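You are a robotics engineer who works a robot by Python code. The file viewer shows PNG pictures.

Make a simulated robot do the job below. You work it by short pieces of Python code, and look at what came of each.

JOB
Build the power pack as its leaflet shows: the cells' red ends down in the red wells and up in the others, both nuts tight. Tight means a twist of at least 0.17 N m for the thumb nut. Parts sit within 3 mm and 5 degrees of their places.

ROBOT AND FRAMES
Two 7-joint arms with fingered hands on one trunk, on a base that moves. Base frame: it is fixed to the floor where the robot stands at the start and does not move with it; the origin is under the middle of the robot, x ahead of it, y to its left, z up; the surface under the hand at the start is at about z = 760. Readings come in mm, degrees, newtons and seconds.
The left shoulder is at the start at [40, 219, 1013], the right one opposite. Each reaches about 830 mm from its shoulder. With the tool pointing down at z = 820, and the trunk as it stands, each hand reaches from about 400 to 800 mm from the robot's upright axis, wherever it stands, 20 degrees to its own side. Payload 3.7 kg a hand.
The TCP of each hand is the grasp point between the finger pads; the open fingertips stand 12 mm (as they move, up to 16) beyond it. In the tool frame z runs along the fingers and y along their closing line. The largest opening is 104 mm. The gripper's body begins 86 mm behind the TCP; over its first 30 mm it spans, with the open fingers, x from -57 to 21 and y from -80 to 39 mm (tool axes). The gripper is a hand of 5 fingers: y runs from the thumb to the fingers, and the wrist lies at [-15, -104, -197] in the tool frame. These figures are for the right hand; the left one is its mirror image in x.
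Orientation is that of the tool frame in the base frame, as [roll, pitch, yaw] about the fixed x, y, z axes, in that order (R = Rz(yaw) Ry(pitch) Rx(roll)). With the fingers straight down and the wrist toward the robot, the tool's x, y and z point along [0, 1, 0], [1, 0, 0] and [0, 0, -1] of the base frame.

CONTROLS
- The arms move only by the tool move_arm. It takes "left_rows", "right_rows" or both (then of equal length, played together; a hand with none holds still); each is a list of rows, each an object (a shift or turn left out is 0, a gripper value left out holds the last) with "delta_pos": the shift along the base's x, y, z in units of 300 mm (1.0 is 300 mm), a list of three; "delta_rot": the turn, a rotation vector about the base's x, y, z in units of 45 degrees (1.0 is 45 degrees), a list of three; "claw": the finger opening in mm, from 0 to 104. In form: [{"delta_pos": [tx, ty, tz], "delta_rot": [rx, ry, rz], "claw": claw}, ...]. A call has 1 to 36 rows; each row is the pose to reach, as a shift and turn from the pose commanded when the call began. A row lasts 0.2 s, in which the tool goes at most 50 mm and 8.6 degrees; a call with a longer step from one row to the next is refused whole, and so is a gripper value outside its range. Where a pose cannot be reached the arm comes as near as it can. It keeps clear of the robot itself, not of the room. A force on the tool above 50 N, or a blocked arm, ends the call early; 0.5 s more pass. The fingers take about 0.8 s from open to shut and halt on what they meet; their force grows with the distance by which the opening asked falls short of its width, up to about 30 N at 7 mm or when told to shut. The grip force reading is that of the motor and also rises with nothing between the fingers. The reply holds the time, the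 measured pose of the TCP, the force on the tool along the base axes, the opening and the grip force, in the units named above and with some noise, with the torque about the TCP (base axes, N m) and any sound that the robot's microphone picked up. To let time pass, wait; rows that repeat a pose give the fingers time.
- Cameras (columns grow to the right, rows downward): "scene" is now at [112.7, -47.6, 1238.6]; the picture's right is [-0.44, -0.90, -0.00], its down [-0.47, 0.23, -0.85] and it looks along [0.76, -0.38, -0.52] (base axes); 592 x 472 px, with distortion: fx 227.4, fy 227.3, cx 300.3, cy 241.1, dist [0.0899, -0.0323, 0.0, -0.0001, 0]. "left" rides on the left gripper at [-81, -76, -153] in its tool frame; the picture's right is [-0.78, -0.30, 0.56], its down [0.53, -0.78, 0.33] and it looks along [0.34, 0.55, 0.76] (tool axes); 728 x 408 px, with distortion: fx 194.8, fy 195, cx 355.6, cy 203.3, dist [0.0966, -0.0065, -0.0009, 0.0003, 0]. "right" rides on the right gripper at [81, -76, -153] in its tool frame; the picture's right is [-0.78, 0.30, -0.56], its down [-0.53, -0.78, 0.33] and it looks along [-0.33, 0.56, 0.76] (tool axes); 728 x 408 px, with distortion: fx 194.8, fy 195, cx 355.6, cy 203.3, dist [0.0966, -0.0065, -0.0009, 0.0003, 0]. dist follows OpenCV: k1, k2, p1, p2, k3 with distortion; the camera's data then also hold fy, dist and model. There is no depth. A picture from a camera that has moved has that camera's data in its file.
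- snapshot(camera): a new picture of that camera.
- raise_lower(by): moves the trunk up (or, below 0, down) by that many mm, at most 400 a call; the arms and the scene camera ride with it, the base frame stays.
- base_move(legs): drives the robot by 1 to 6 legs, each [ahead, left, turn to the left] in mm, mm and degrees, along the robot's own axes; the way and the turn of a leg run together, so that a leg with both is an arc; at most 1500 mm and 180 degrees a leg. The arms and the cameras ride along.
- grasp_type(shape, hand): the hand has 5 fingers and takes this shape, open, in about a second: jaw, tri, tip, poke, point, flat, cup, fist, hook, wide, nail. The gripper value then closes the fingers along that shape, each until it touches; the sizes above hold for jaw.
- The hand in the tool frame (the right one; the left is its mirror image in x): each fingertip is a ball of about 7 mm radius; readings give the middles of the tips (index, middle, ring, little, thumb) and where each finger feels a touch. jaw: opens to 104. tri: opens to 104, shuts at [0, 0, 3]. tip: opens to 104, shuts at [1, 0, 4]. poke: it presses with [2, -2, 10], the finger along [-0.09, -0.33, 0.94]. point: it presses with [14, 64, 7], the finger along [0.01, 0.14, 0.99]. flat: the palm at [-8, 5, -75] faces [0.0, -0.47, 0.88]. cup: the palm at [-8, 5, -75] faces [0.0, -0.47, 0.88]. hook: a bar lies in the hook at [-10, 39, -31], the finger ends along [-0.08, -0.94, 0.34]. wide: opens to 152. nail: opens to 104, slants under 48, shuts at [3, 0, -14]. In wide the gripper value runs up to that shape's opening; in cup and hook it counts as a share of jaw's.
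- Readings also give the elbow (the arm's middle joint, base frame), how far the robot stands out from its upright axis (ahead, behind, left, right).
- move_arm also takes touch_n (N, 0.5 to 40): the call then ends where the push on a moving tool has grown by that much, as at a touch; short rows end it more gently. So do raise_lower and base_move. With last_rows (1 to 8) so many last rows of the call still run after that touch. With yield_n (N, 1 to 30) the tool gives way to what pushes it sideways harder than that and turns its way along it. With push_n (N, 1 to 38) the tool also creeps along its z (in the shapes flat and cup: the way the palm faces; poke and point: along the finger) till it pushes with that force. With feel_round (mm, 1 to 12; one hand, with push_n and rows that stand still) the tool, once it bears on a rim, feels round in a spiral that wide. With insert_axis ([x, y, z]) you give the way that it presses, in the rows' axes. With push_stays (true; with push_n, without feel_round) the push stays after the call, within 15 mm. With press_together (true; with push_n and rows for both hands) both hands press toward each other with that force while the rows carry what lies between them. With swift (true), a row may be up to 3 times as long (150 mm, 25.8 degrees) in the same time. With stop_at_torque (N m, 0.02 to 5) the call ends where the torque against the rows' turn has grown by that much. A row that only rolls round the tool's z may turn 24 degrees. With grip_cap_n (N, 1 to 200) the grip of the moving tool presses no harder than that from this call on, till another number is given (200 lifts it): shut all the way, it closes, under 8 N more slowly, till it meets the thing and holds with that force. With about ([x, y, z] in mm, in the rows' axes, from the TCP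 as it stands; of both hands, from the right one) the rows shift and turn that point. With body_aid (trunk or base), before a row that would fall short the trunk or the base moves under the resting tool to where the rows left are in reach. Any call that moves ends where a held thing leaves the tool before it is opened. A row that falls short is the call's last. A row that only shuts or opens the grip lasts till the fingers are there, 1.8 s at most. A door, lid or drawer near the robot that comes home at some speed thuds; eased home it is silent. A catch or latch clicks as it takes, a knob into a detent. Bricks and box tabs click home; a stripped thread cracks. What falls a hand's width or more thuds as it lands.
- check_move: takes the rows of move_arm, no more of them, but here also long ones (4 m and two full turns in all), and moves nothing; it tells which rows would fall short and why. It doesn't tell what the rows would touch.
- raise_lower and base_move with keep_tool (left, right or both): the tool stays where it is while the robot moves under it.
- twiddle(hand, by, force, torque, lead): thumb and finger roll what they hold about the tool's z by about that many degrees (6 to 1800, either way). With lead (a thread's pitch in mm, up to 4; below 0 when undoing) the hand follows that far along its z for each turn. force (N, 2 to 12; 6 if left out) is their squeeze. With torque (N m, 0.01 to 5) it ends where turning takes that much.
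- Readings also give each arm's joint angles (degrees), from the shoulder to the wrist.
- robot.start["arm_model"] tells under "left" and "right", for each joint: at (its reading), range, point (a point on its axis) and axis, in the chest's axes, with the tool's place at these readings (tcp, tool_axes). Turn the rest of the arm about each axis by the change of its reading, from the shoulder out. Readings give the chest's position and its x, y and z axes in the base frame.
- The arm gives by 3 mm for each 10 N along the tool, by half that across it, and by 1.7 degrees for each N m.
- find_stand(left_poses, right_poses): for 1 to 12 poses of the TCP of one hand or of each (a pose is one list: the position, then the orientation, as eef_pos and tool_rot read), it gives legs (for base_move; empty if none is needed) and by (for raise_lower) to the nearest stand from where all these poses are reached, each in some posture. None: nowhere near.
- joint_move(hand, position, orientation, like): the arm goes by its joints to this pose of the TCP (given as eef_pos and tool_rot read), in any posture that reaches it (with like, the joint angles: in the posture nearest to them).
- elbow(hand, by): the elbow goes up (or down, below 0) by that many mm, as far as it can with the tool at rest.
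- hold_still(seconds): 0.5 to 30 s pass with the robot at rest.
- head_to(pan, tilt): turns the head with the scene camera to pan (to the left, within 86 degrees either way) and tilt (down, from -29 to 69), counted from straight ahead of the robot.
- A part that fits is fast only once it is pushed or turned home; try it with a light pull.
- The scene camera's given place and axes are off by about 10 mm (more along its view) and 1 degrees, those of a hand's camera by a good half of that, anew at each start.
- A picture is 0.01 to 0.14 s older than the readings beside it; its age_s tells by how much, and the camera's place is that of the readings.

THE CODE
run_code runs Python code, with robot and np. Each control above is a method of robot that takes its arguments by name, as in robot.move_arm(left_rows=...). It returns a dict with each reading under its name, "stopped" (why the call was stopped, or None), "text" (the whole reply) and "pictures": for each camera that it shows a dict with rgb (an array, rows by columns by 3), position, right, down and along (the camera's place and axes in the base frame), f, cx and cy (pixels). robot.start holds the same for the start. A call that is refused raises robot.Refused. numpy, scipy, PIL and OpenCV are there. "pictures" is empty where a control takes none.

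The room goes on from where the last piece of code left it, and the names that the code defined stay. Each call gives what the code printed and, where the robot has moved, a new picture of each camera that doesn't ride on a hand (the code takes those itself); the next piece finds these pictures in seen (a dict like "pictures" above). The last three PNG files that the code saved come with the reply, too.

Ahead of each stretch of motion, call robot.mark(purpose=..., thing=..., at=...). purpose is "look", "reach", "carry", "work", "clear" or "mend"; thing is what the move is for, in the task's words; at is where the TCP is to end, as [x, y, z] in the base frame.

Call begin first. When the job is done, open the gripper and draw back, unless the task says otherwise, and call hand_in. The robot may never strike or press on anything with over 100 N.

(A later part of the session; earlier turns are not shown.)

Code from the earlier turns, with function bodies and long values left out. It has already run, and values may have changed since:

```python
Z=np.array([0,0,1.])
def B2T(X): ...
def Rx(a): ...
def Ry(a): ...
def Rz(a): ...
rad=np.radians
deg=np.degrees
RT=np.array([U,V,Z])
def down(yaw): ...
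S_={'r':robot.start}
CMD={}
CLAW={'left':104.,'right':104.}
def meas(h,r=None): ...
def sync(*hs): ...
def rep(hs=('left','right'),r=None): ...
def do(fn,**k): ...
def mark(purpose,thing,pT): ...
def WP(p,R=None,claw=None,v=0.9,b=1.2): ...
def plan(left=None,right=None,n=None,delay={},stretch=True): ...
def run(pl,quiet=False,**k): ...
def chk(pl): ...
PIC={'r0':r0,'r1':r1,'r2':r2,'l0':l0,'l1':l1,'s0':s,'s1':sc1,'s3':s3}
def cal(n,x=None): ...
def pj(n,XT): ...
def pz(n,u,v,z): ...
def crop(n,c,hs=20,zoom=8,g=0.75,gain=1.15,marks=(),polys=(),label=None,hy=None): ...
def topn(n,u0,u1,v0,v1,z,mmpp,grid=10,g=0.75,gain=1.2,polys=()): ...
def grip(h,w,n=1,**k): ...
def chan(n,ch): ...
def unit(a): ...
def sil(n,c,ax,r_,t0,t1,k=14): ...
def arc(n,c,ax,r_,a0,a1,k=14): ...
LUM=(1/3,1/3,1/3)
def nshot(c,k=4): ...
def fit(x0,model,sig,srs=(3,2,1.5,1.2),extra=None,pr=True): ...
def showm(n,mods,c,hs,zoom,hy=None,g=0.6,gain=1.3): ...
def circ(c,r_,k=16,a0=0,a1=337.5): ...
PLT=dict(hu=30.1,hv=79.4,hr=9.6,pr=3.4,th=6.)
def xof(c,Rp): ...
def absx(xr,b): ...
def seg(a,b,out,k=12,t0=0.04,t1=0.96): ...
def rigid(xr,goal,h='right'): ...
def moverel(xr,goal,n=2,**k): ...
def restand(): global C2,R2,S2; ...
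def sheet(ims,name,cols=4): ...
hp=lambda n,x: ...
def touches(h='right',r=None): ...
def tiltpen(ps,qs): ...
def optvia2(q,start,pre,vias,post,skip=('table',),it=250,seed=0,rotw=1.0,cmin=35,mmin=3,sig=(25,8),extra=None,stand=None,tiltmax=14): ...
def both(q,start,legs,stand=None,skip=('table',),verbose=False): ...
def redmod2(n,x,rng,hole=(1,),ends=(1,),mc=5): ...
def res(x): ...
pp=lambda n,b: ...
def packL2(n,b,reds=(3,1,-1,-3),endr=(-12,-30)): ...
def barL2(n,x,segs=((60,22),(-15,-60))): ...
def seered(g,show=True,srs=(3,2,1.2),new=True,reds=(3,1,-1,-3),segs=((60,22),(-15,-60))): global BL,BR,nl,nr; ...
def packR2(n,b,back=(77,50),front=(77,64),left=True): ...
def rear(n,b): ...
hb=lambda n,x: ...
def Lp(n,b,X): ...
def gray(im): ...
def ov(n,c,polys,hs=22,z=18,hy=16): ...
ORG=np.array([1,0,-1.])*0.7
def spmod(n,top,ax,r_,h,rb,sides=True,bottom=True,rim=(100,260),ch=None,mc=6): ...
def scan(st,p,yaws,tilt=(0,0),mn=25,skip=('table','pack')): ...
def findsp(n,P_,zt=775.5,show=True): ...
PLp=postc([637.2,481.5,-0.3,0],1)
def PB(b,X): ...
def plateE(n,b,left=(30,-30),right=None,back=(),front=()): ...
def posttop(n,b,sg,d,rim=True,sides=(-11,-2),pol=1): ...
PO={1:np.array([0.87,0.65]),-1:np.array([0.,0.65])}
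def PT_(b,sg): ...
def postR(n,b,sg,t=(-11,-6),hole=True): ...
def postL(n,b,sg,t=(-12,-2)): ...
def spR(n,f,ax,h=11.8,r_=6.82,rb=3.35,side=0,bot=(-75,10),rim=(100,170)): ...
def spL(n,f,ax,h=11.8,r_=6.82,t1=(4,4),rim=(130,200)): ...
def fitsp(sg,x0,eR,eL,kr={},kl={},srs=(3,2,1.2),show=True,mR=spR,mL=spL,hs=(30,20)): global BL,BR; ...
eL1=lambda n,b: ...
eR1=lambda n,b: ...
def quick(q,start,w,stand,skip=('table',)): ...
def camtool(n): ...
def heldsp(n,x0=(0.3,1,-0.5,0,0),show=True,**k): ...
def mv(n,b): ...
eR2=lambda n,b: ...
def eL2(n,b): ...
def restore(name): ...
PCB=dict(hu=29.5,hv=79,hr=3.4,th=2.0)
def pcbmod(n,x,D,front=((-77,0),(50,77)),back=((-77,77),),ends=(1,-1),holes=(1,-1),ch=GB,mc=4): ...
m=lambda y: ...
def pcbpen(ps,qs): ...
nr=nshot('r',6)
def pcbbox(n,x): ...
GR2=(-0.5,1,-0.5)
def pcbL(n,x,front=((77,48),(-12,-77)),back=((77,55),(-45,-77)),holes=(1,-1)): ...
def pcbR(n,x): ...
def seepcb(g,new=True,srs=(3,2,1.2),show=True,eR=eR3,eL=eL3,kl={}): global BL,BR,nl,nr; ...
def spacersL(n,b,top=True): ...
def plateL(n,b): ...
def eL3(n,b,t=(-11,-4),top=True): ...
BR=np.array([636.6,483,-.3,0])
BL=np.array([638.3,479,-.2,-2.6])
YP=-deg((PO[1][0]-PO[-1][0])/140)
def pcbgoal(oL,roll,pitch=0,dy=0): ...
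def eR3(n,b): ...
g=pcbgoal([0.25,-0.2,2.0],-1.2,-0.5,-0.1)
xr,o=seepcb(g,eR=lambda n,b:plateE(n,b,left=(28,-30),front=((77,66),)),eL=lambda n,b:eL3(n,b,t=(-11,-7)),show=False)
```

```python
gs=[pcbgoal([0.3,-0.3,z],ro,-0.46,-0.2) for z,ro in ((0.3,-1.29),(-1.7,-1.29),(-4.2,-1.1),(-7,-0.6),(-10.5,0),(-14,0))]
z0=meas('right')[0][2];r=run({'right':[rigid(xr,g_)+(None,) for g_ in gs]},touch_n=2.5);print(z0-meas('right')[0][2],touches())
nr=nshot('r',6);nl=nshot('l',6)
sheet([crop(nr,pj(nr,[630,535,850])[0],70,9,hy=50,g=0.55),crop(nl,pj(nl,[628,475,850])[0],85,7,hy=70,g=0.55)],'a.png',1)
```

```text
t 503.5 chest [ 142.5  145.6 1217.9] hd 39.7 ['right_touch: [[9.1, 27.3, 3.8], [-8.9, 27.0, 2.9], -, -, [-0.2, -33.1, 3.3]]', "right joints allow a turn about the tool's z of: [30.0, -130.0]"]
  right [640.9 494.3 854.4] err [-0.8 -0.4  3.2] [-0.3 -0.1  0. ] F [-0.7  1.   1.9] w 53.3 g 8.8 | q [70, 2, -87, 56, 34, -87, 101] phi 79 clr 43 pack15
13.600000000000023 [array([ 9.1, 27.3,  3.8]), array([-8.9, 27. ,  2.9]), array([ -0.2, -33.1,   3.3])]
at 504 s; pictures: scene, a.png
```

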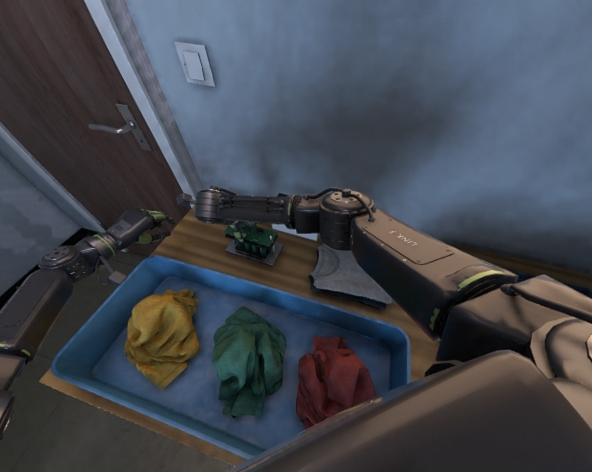

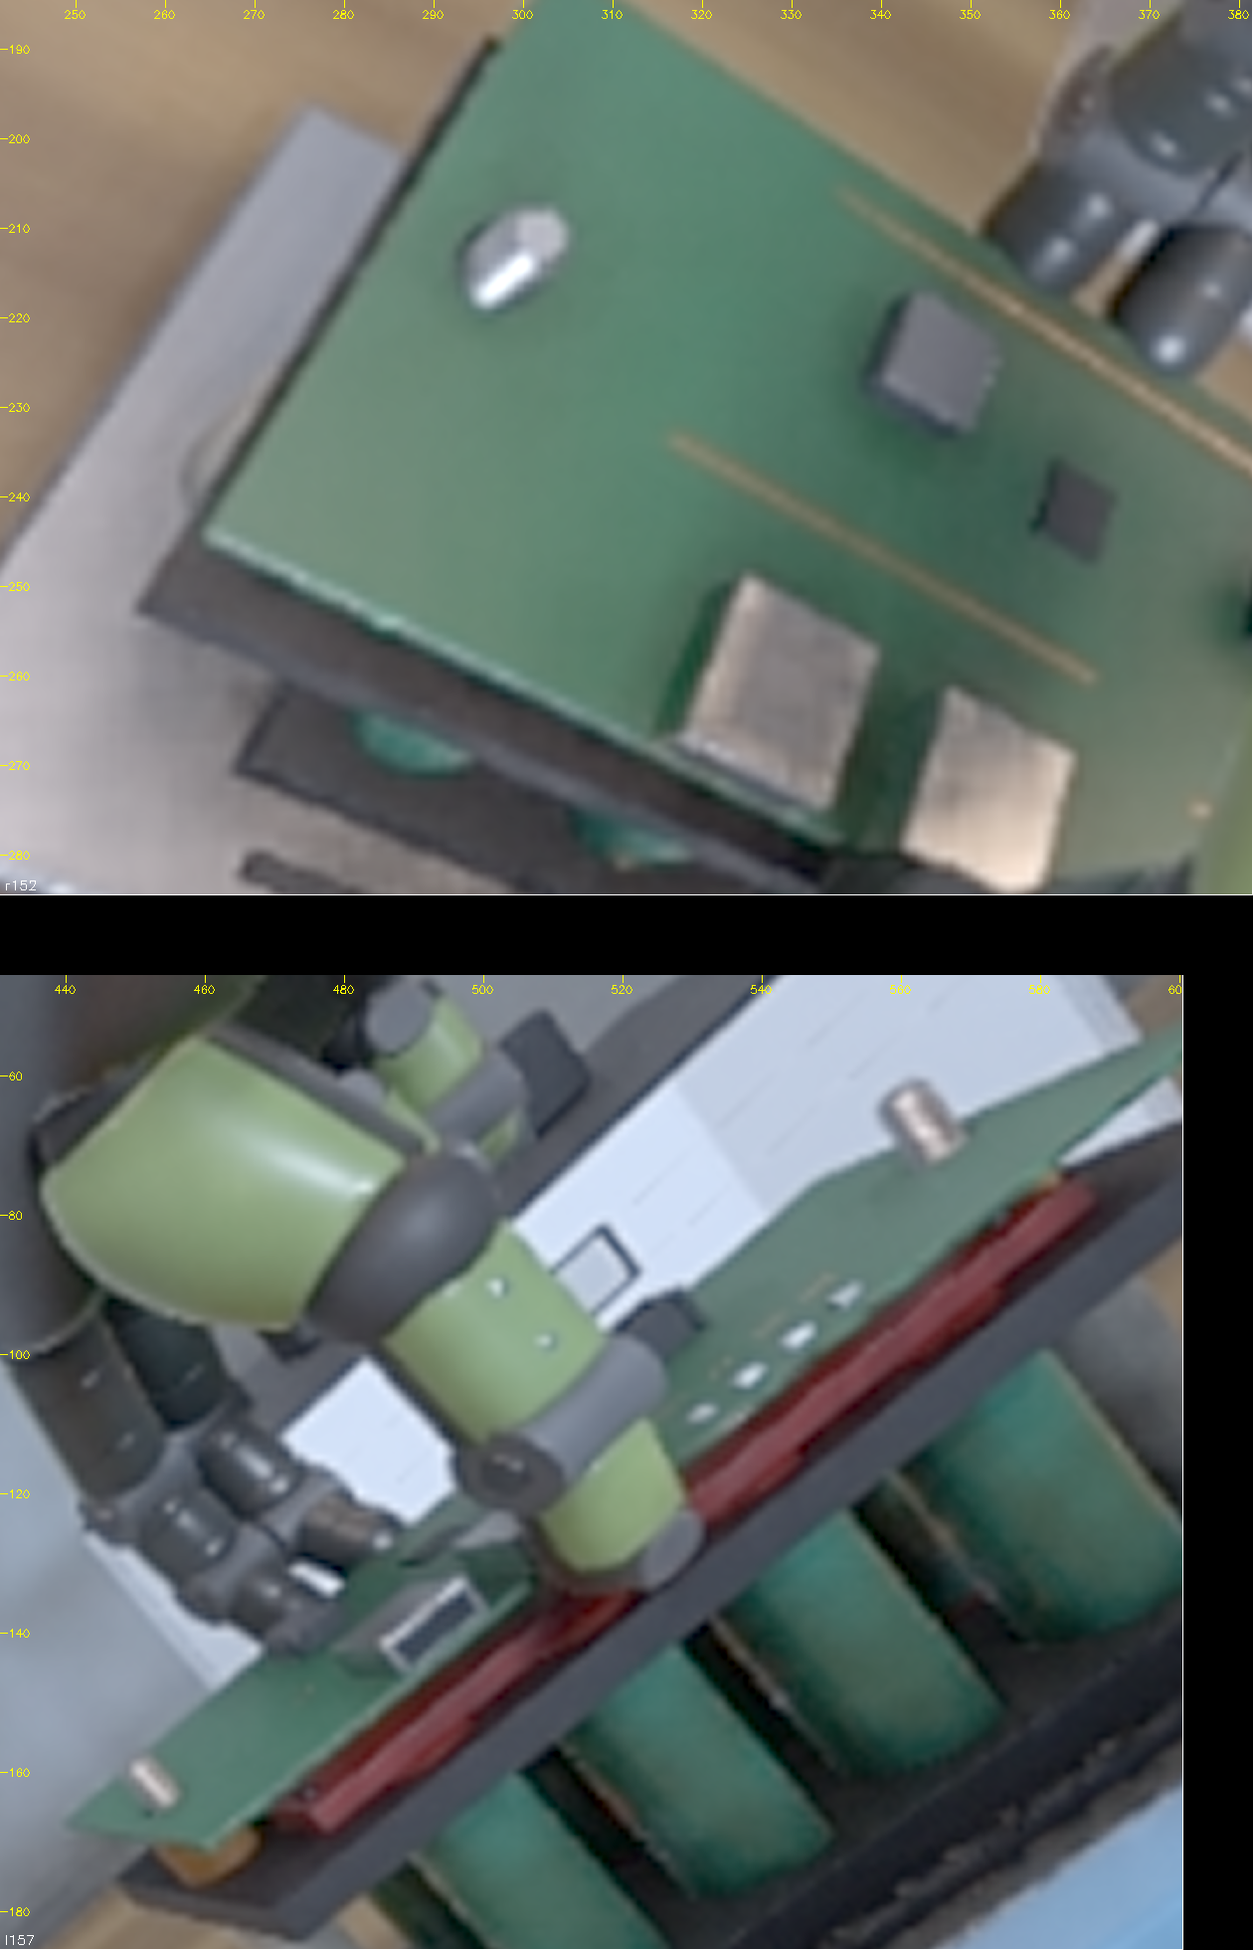

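```python
N1=np.array([695.5,-129,775.]);N2=np.array([750,-121,775.]);L=[]
for n in PIC:
    if n[0]!='r': continue
    for k,c3 in enumerate((N1,N2)):
        cam=B2T(cal(n)['position']);P_=pj(n,c3)[0];al=RT@np.array(cal(n)['along'])
        if 30<P_[0]<698 and 25<P_[1]<383 and (c3-cam)@al>0 and np.linalg.norm(c3-cam)<300:
            c=P_.astype(int);a=chan(n,ORG)[c[1]-6:c[1]+7,c[0]-6:c[0]+7].mean()
            if a>8: L.append((n,k,int(np.linalg.norm(c3-cam)),round(deg(np.arcsin((cam[2]-775)/np.linalg.norm(c3-cam)))),P_.round().tolist()))
print(L)
sel=sorted(L,key=lambda l:l[3])[:8]+[l for l in L if l[0]=='r113']
sheet([crop(l[0],l[4],24,8,g=.55,gain=1.3,label='%s n%d el%d'%(l[0],l[1],l[3])) for l in sel],'a.png',5)
```

```text
[('r3', 0, 203, 67, [96.0, 187.0]), ('r4', 0, 166, 60, [49.0, 149.0]), ('r5', 0, 199, 65, [81.0, 180.0]), ('r6', 0, 163, 54, [76.0, 141.0]), ('r7', 0, 163, 54, [76.0, 141.0]), ('r8', 0, 201, 62, [95.0, 186.0]), ('r9', 0, 201, 61, [95.0, 184.0]), ('r49', 0, 209, 57, [143.0, 145.0]), ('r50', 0, 181, 51, [128.0, 111.0]), ('r83', 0, 298, 78, [249.0, 328.0]), ('r83', 1, 292, 86, [189.0, 322.0]), ('r86', 0, 167, 79, [257.0, 308.0]), ('r86', 1, 176, 69, [290.0, 233.0]), ('r87', 0, 159, 77, [273.0, 279.0]), ('r87', 1, 174, 63, [302.0, 212.0]), ('r88', 0, 155, 69, [267.0, 214.0]), ('r88', 1, 182, 53, [296.0, 160.0]), ('r89', 0, 132, 88, [216.0, 294.0]), ('r89', 1, 144, 67, [268.0, 203.0]), ('r90', 0, 124, 89, [209.0, 293.0]), ('r90', 1, 136, 65, [266.0, 196.0]), ('r91', 0, 140, 89, [211.0, 293.0]), ('r91', 1, 151, 68, [263.0, 206.0]), ('r103', 1, 180, 74, [39.0, 252.0]), ('r104', 0, 178, 78, [146.0, 371.0]), ('r104', 1, 175, 84, [170.0, 258.0]), ('r113', 0, 284, 66, [266.0, 306.0]), ('r113', 1, 267, 76, [206.0, 317.0])]
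at 504 s; pictures: a.png
```

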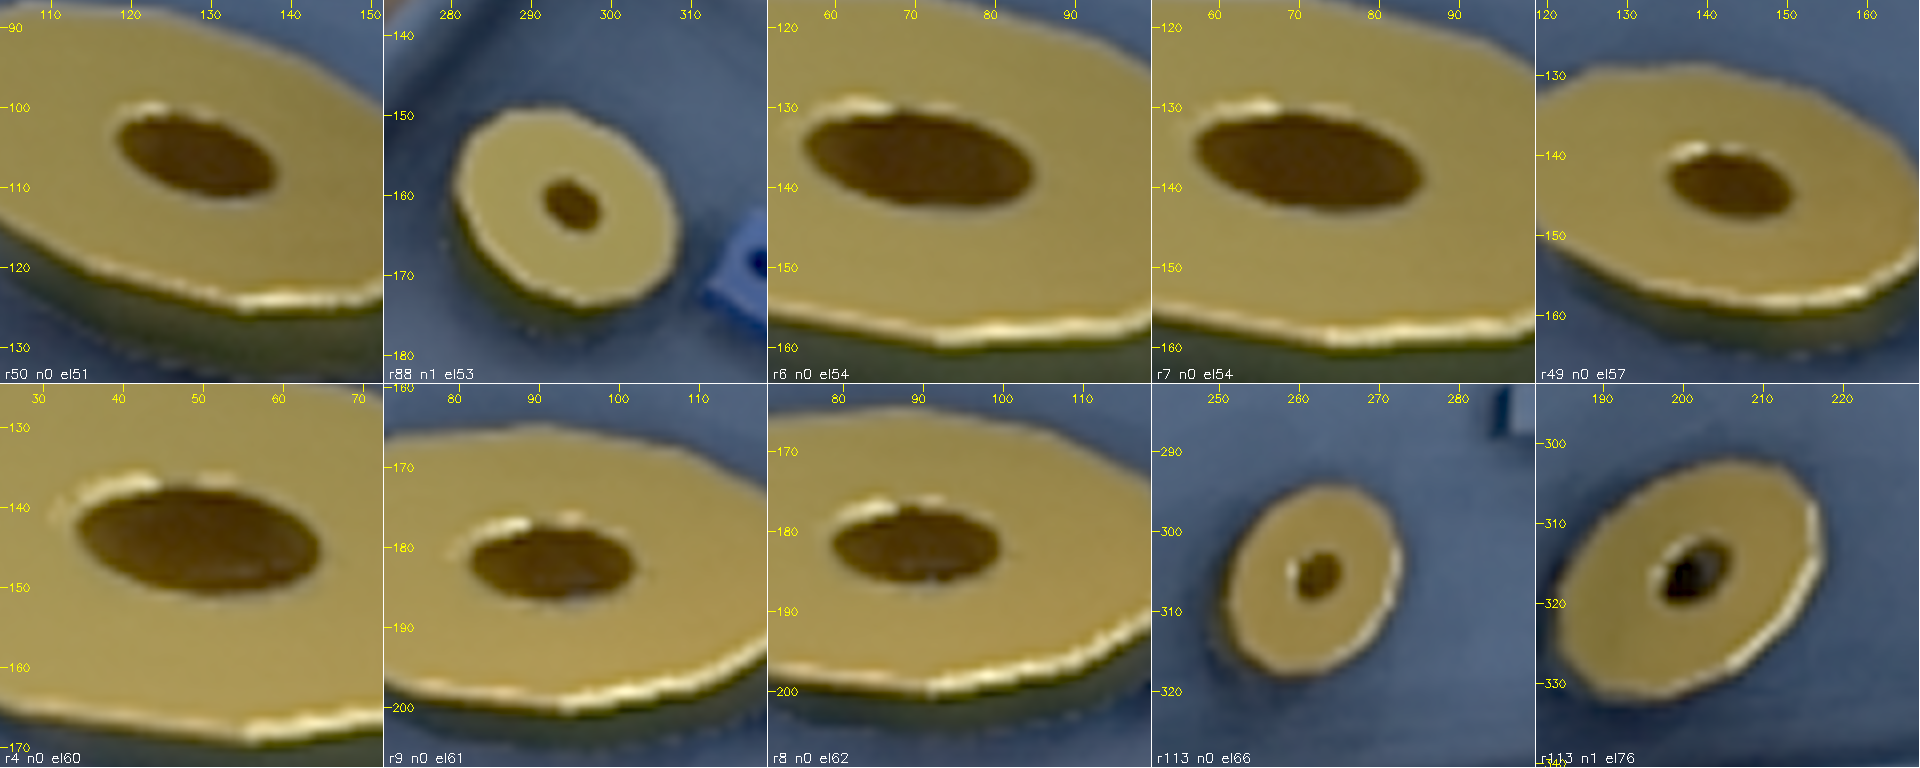

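```python
YEL=(0.5,0.5,-1)
def nutmod(n,top_,ax,r_,h,rb,full=True,near=(-70,70),far=(100,260),bottom=True,mc=6):
    top_=np.array(top_,float);f=top_-ax*h;o=[]
    if far: o.append((n,*arc(n,top_,ax,r_,*far,16),YEL,1,mc))
    if near: o.append((n,*arc(n,top_,ax,r_,*near,14),LUM,1,mc))
    if bottom: o.append((n,*arc(n,f,ax,r_,-60,60,12),YEL,1,3))
    o.append((n,*arc(n,top_,ax,rb,0,330,12),LUM,-1,mc));return o
ims=[]
for n,px in (('r50',(128.3,106.2)),('r49',(143,143.7)),('r6',(70.5,136.7)),('r88',(295.3,161.4)),('r88',None),('r113',(262.5,305.7))):
    t_=pz(n,*px,773.3) if px else N1
    m=lambda x:nutmod(n,[x[0],x[1],763.3+x[3]],Z,x[2],x[3],x[4])
    x=fit([t_[0],t_[1],12,10,3.3],m,[5,5,1,3,1],srs=(5,3,2,1.5,1.2));ims.append(showm(n,m(x),pj(n,[x[0],x[1],769])[0],52,6,hy=36,g=.5))
sheet(ims,'a.png',3)
```

```text
fit [699.45, -133.6, 11.68, 8.33, 3.43] sd [0.16, 0.15, 0.07, 0.28, 0.07] n 54/54 med 0.18
fit [697.68, -131.42, 11.64, 8.22, 3.39] sd [0.16, 0.16, 0.07, 0.36, 0.09] n 53/54 med 0.17
fit [699.48, -130.76, 11.57, 8.44, 3.38] sd [0.12, 0.09, 0.05, 0.21, 0.06] n 54/54 med 0.2
fit [756.58, -120.44, 12.29, 0.72, 3.38] sd [0.25, 0.1, 0.11, 0.38, 0.15] n 54/54 med 0.07
fit [699.24, -129.2, 12.15, 1.01, 3.53] sd [0.21, 0.08, 0.1, 0.63, 0.11] n 54/54 med 0.1
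fit [695.72, -130.83, 11.86, 1.1, 3.28] sd [0.24, 0.14, 0.12, 0.64, 0.16] n 54/54 med 0.1
at 504 s; pictures: a.png
```

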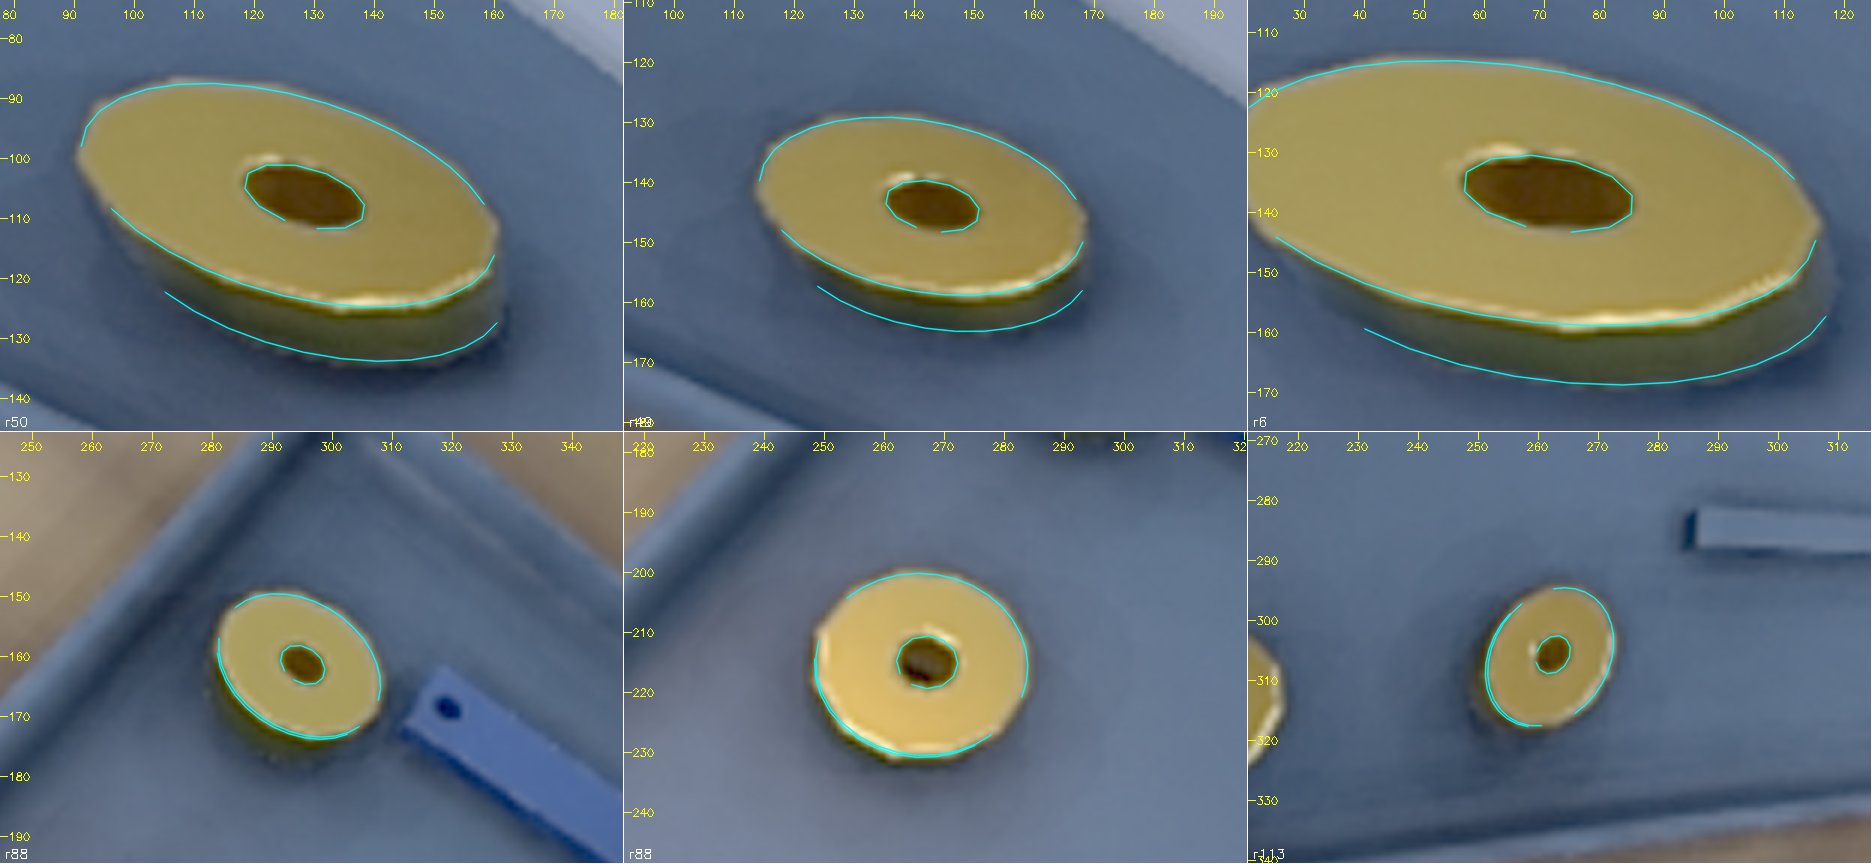

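```python
sheet([topn(n,620,840,-220,-60,z,0.3,grid=20,g=0.55,gain=1.3) for n,z in (('r113',772),('r83',772),('r86',772),('r104',772))],'a.png',2)
```

```text
at 504 s; pictures: a.png
```

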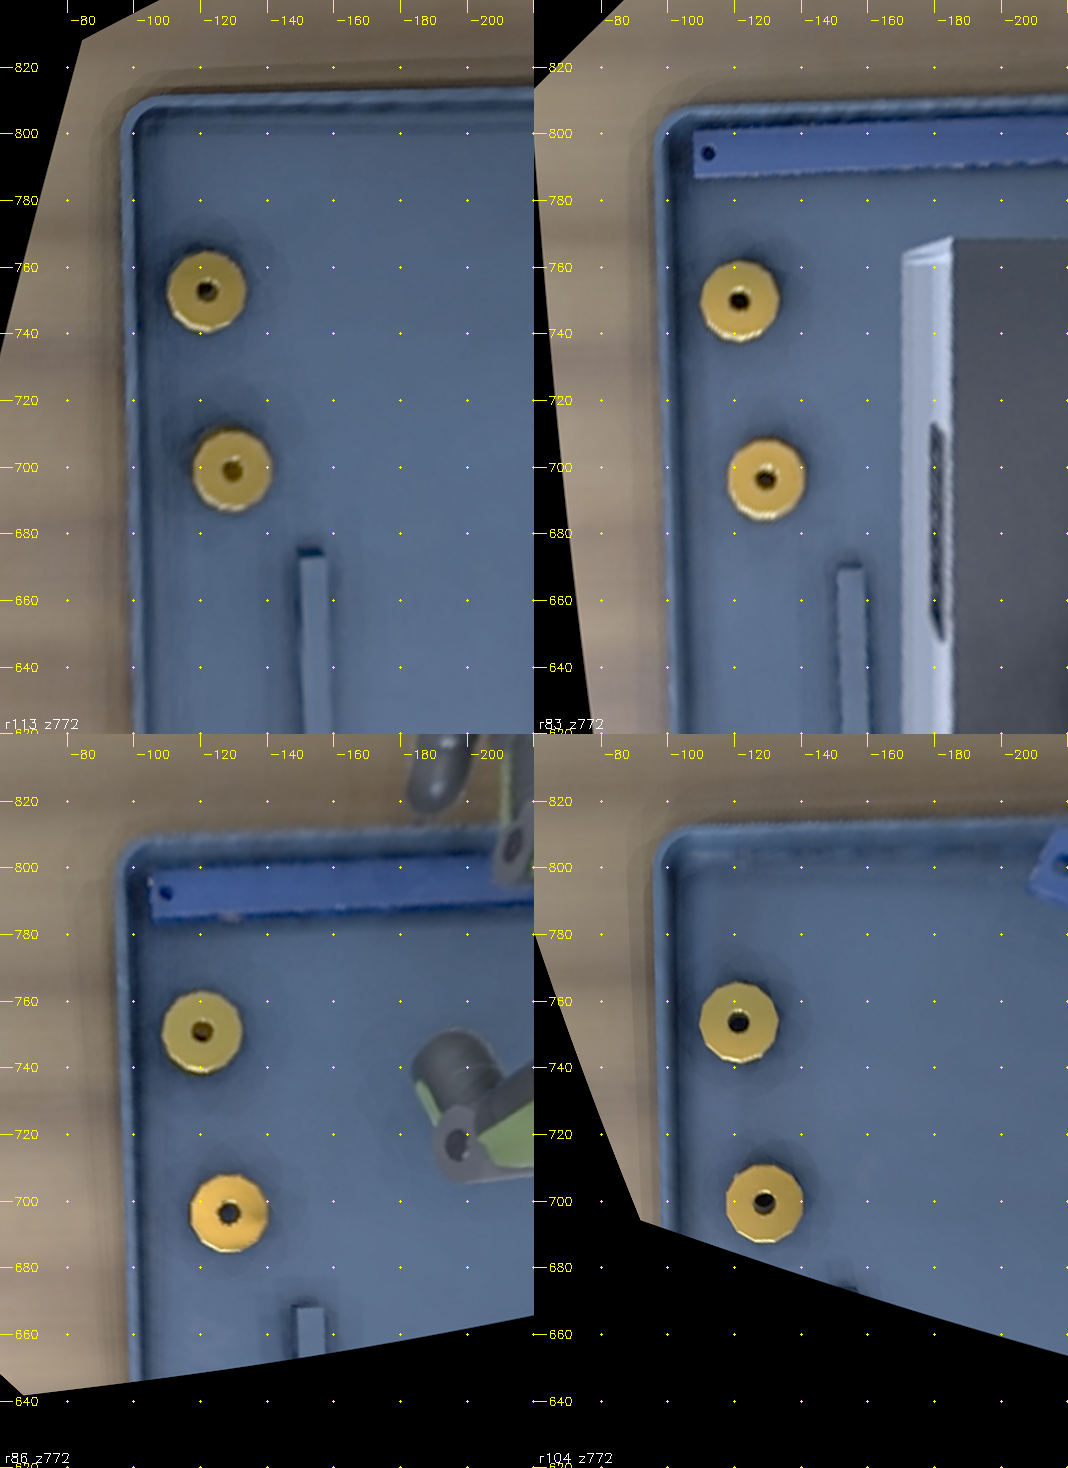

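```python
mark('clear','circuit board',(650,420,905))
sync('right');p0,R0_=CMD['right'];grip('right',72)
r=run(plan(right=[WP(p0+[0,0,36],R0_,v=.5,b=.3),WP((645,440,905),down(-3))]))
r=do('grasp_type',shape='tip',hand='right');CLAW['right']=104.;restand()
nl=nshot('l',6);nr=nshot('r',6)
sheet([crop(nr,pj(nr,[636,482,850])[0],110,5,hy=80,g=0.55),crop(nl,pj(nl,[636,478,845])[0],85,6,hy=67,g=0.55)],'a.png',2)
N1=np.array([698,-129.3,771.6]);N2=np.array([752.5,-121.3,771.6]);q0=np.array(S_['r']['right_joint angles'])
for y in (-20,-35,-50):
    w=[WP((660,200,860),down(y*0.6)),WP(N1+[0,15,65],down(y),b=.6),WP(N1+[0,0,4],down(y),v=.5)];print(y);both(q0,CMD['right'],[('go',w)])
```

```text
t 504.9 chest [ 142.7  145.7 1217.9] hd 39.7 ['left_mean force: [0.16, 0.01, -0.04]', 'right_mean force: [0.0, -0.06, 0.71]', "right joints allow a turn about the tool's z of: [30.0, -130.0]"]
  right [641.  493.8 852.8] err [ 0.1 -0.5 -1.6] [ 0.   0.1 -0. ] F [0.1 0.5 0.2] w 72.4 g 0.0 | q [70, 2, -87, 56, 34, -87, 101] phi 79 clr 42 pack15
t 506.4 chest [ 143.   145.5 1217.6] hd 39.7 ["right joints allow a turn about the tool's z of: [60.0, -160.0]"]
  right [645.5 439.7 902.2] err [ 0.5 -0.3 -2.8] [ 0.1 -0.1 -0. ] F [-0.7  0.2 -0.5] w 72.4 g 0.0 | q [72, 16, -85, 78, 38, -96, 105] phi 80 clr 91 pack15
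-20
go       sim right 17 rows: clr 86 pack15 @1 lim 15@3 err 0.1 dq 8 end [46, 94, -104, 109, 12, -47, 129] phi 137
go       sim right 17 rows: clr 86 pack15 @1 lim 9@3 err 0.1 dq 8 end [46, 94, -104, 109, 12, -47, 129] phi 137
-35
go       sim right 17 rows: clr 86 pack15 @1 lim 12@4 err 0.1 dq 7 end [44, 91, -99, 109, 23, -58, 134] phi 132
go       sim right 17 rows: clr 86 pack15 @1 lim 5@4 err 0.1 dq 7 end [44, 91, -99, 109, 23, -58, 134] phi 132
-50
go       sim right 17 rows: clr 86 pack15 @1 lim 8@5 err 0.1 dq 7 end [41, 88, -93, 107, 33, -66, 140] phi 127
go       sim right 17 rows: clr 86 pack15 @1 lim 2@4 err 0.1 dq 7 end [44, 88, -96, 107, 33, -66, 140] phi 127
at 507 s; pictures: scene, a.png
```

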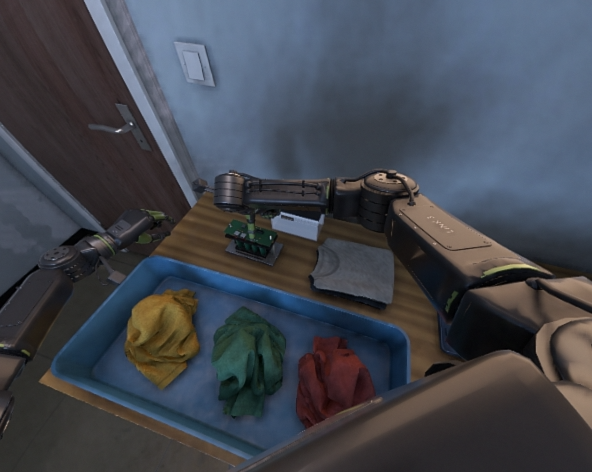

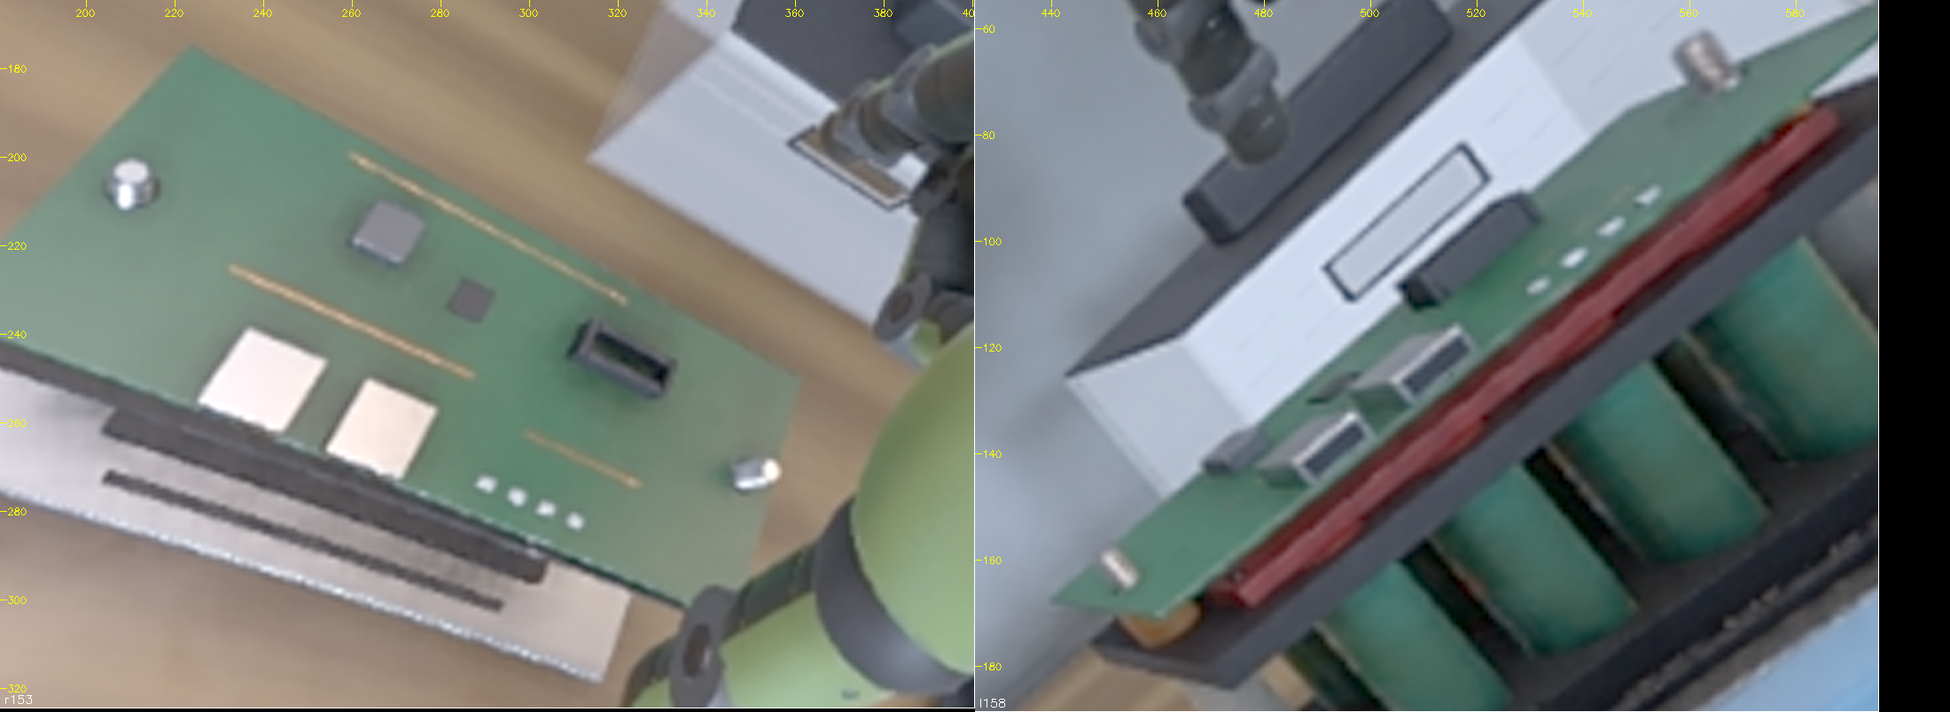

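```python
def eL4(n,b): return plateL(n,b)+[(n,X,Xo,LUM,-1,15) for X,Xo in sil(n,PT_(b,-1),Z,2.9,-7,-2,10)]+[(n,*arc(n,PT_(b,-1),Z,2.3,120,240,8),LUM,-1,15)]+postL(n,b,1,t=(-5,-1))
BL=fit(BL,lambda b:eL4(nl,b),[2,2,.2,2],srs=(3,2,1.2))
PCBX=np.array([0.08,0.41,849.5,YP,0,0])
xb=fit(PCBX,lambda x:pcbL(nl,absx(x,BL),front=((77,45),(-45,-77)),back=((77,60),(-50,-77))),[.3,.3,3,.2,1,2],srs=(3,2,1.2))
xq=fit(absx(xb,[636.5,482.5,-.5,0]),lambda x:pcbmod(nr,x,PCB,front=((48,77),(-10,-60)),back=((-77,77),),ends=(1,),holes=(),ch=GR2),[3,3,3,1,1,1],srs=(4,2,1.2))
mark('reach','thumb nut',N1)
RN=down(-25);w=[WP((660,200,860),down(-15),36),WP(N1+[0,15,65],RN,b=.6),WP(N1+[0,0,26],RN,v=.5)]
pl=plan(right=w);chk(pl);r=run(pl);n=nshot('r',6)
def findnut(n,P_,zt=771.6,show=True,far=(100,260),near=(-70,20)):
    m=lambda x:nutmod(n,[x[0],x[1],zt],Z,x[2],8.3,3.4,bottom=False,far=far,near=near)
    x=fit([P_[0],P_[1],11.7],m,[6,6,.4],srs=(6,4,2.5,1.5,1.2));p,R=camtool(n);d=R.T@(np.array([x[0],x[1],zt])-p);print('in tool',d)
    if show: sheet([crop(n,(352,245),45,10,hy=40,g=.5,polys=[pj(n,q[1]) for q in m(x)])],'b.png',1)
    return x,d
x,d=findnut(n,N1)
```

```text
fit [637.36, 481.9, -0.82, -0.39] sd [0.52, 0.38, 0.18, 0.3] n 71/97 med 0.22
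fit [-0.01, -0.0, 850.62, -0.54, 0.98, -0.27] sd [0.28, 0.23, 0.16, 0.18, 0.1, 0.27] n 66/74 med 0.12
fit [635.96, 483.11, 852.65, -1.46, 0.66, -0.28] sd [0.2, 0.28, 0.91, 0.15, 0.61, 0.86] n 52/52 med 0.07
16 rows; every row is in reach
t 511.7 chest [ 142.6  141.2 1215.9] hd 39.7 ["right joints allow a turn about the tool's z of: [100.0, -360.0]"]
  right [ 698.6 -127.3  795. ] err [ 0.6  2.  -2.6] [ 0.1  0.2 -0.1] F [0.8 0.8 0.2] w 35.3 g 0.1 | q [45, 96, -99, 112, 19, -52, 126] phi 133 clr 85 table15
fit [700.08, -130.68, 11.6] sd [0.15, 0.12, 0.1] n 42/42 med 0.09
in tool [-1.6  3.4 23.1]
at 512 s; pictures: scene, b.png
```

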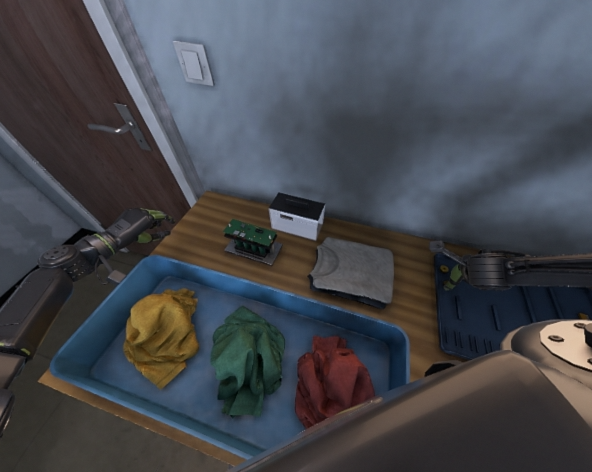

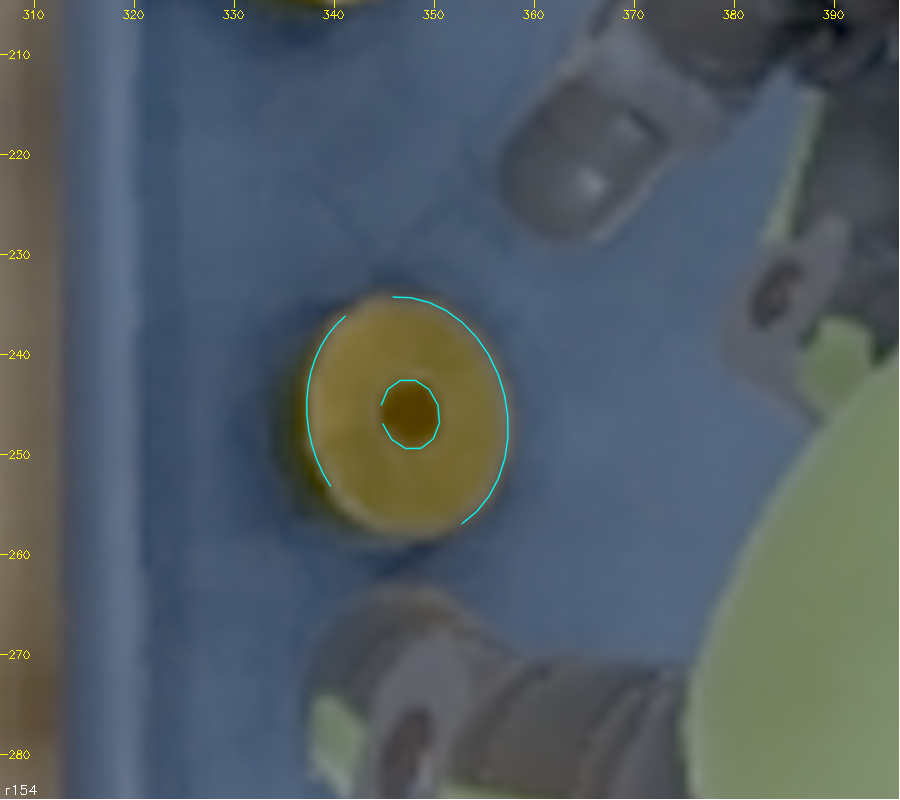

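```python
def ticks(n,b,sg,zs=(0,12,14,16,25.2)): return [pj(n,circ(PT_(b,sg)-[0,0,25.2-z],3.0 if z>13 else 6.9,16,0,360)[0]) for z in zs]
B154=np.array([637.9,481,-.5,-1.1])
ims=[]
for n_,b in (('l158',BL),('l154',B154)):
    for sg in (1,-1): c=pj(n_,PT_(b,sg)-[0,0,13])[0];ims+=[crop(n_,c,16,15,g=.6,gain=1.2),crop(n_,c,16,15,g=.6,gain=1.2,polys=ticks(n_,b,sg))]
sheet(ims,'a.png',4)
```

```text
at 512 s; pictures: a.png
```

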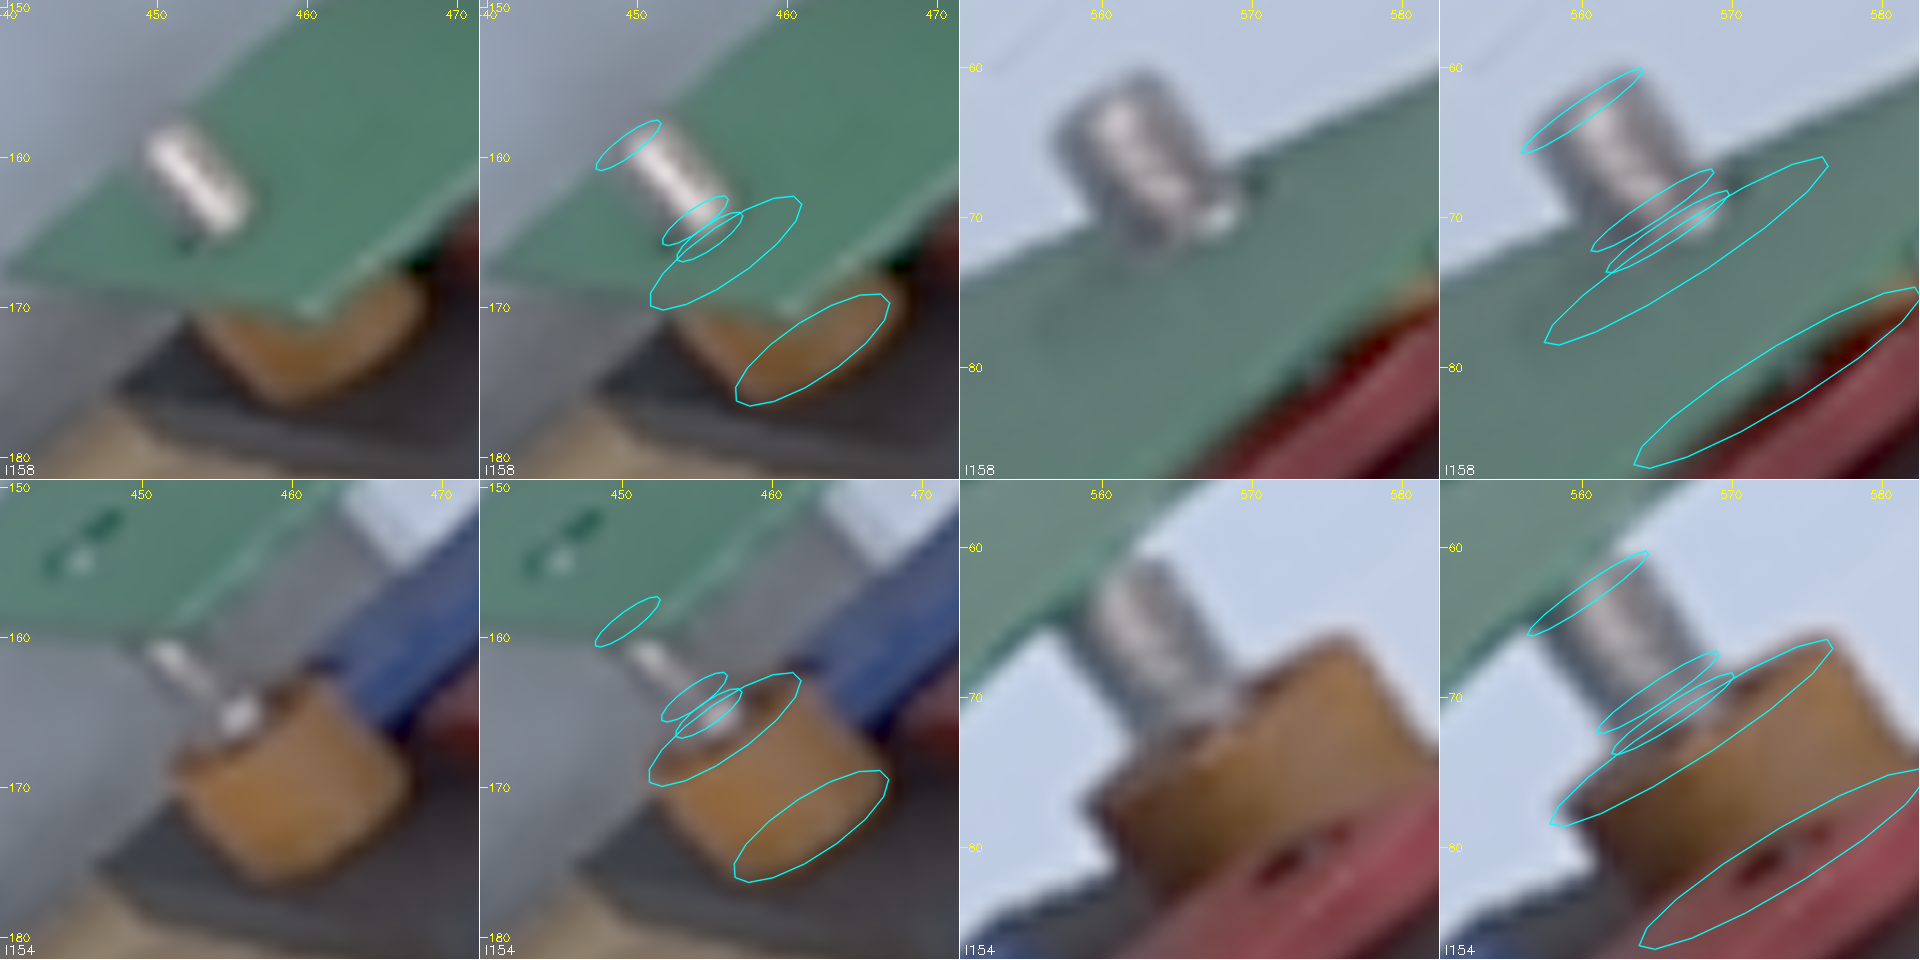

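```python
p0,R0_=CMD['right'];g=p0+R0_@[d[0]-0.6,d[1]+1.6,0];g[2]=p0[2]-d[2]+3.0
r=run(plan(right=[WP(g+[0,0,11],R0_,34,v=.35,b=.1),WP(g-[0,0,2.5],R0_,v=.12)]),touch_n=3);print(touches(),np.array(S_['r']['right_fingertips'])[[0,4]])
n=nshot('r',6);x,d=findnut(n,x)
```

```text
STOPPED: stopped in row 3 (right hand): the force on the tool changed by as much as was asked; the commanded pose now lies on the row's line, as far along as the tool got
t 513.4 chest [ 142.4  141.2 1215.9] hd 39.7 ['right_touch: [[3.1, 26.3, 12.1], -, -, -, -]', "right joints allow a turn about the tool's z of: [100.0, -50.0]", "stopped in row 3 (right hand): the force on the tool changed by as much as was asked; the commanded pose now lies on the row's line, as far along as the tool got"]
  right [ 702.8 -132.3  775.6] err [0. 0. 0.] [0. 0. 0.] F [ 0.4 -0.   1.3] w 35.2 g 0.1 | q [44, 94, -100, 108, 17, -50, 129] phi 135 clr 67 table15
[array([ 3.1, 26.3, 12.1])] [[ -0.6  24.2   3.5]
 [ -0.4 -25.3   3.1]]
fit [699.81, -132.54, 11.72] sd [0.15, 0.12, 0.1] n 42/42 med 0.08
in tool [-0.2 -1.9  5.8]
at 513 s; pictures: scene, b.png
```

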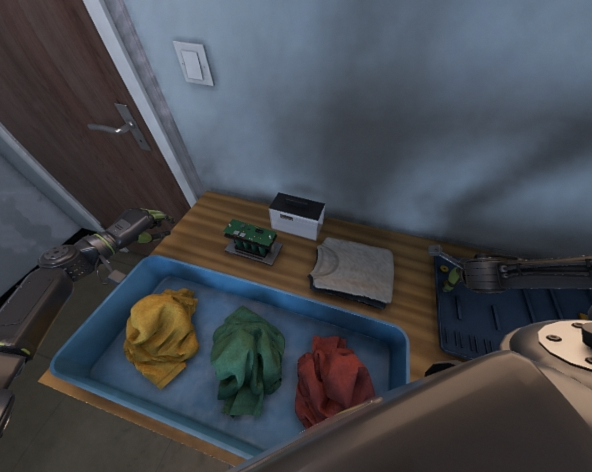

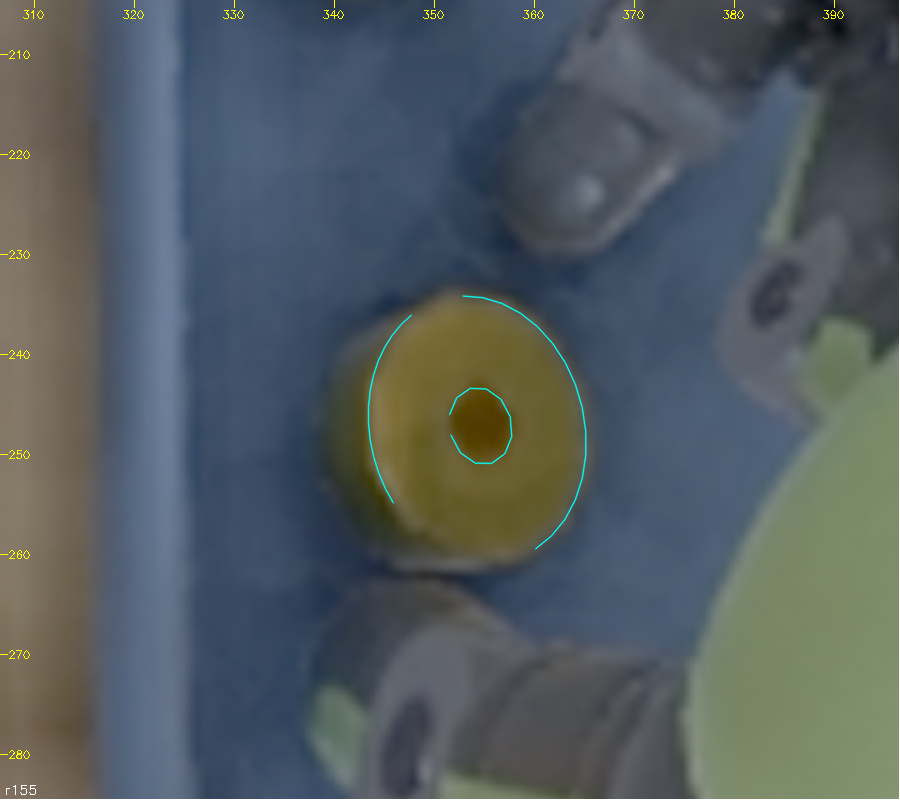

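```python
r=do('move_arm',right_rows=[{'claw':0.}]*6,push_n=3,grip_cap_n=7);CLAW['right']=0.;sync('right');rep(('right',));print(touches(),np.array(S_['r']['right_fingertips'])[[0,4]])
if S_['r']['right_grasp_force']>5:
    mark('carry','thumb nut',PLp)
    p0,R0_=CMD['right'];r=run({'right':[(p0+[0,0,d_],R0_,None) for d_ in (4,11,18)]});print(touches(),np.array(S_['r']['right_fingertips'])[[0,4]])
n=nshot('r',6)
def nutR(n,f,ax,h=8.3,r_=11.7,rb=3.4,far=((100,128),(150,215)),near=(-55,10),bot=(-60,0)):
    t_=f+ax*h;o=[(n,*arc(n,t_,ax,r_,*a,8),YEL,1,6) for a in far]
    if near: o.append((n,*arc(n,t_,ax,r_,*near,8),LUM,0,5))
    if bot: o.append((n,*arc(n,f,ax,r_,*bot,8),YEL,1,4))
    o.append((n,*arc(n,t_,ax,rb,0,330,12),LUM,-1,6));return o
def heldnut(n,x0=(0.5,-2,3.5,0,0),show=True,**k):
    p,R=camtool(n)
    def m(x): ax=-R@unit([x[3],x[4],1]);return nutR(n,p+R@x[:3]-ax*8.3,ax,**k)
    x=fit(x0,m,[3,3,1.0,.1,.1],srs=(3,2,1.2))
    if show: sheet([showm(n,m(x),(355,245),30,14,hy=28,g=.5)],'a.png',1)
    return x
xt=heldnut(n,far=((110,200),),bot=None)
```

```text
t 515.5 chest [ 142.2  141.4 1215.9] hd 39.7 ['left_mean force: [-0.18, 0.18, -0.04]', 'right_mean force: [0.41, -0.5, 2.34]', 'right_touch: [[1.6, 13.0, 7.3], -, -, -, [1.4, -11.1, 3.6]]', "right joints allow a turn about the tool's z of: [100.0, -50.0]"]
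  right [ 703.  -132.1  776. ] err [0. 0. 0.] [0. 0. 0.] F [ 0.2 -1.1  3.1] w 17.1 g 7.0 | q [44, 94, -100, 108, 17, -50, 129] phi 135 clr 68 table15
[array([ 1.6, 13. ,  7.3]), array([  1.4, -11.1,   3.6])] [[  0.7  15.    4.2]
 [ -0.1 -17.4   2.9]]
t 517.0 chest [ 142.6  141.2 1215.9] hd 39.7 ['right_touch: [[1.0, 9.9, 3.5], -, -, -, [0.7, -12.2, 3.0]]', "right joints allow a turn about the tool's z of: [100.0, -50.0]"]
  right [ 701.4 -134.2  792.6] err [-1.6 -2.1 -1.4] [0.1 0.3 0. ] F [-0.3 -0.6  0.4] w 17.6 g 3.3 | q [44, 96, -99, 111, 19, -51, 126] phi 133 clr 82 table15
[array([1. , 9.9, 3.5]), array([  0.7, -12.2,   3. ])] [[  0.5  15.6   3.8]
 [ -0.6 -18.1   3.6]]
fit [1.11, -0.23, 3.64, 0.05, 0.03] sd [0.53, 0.51, 0.96, 0.03, 0.04] n 27/28 med 0.14
at 517 s; pictures: scene, a.png
```

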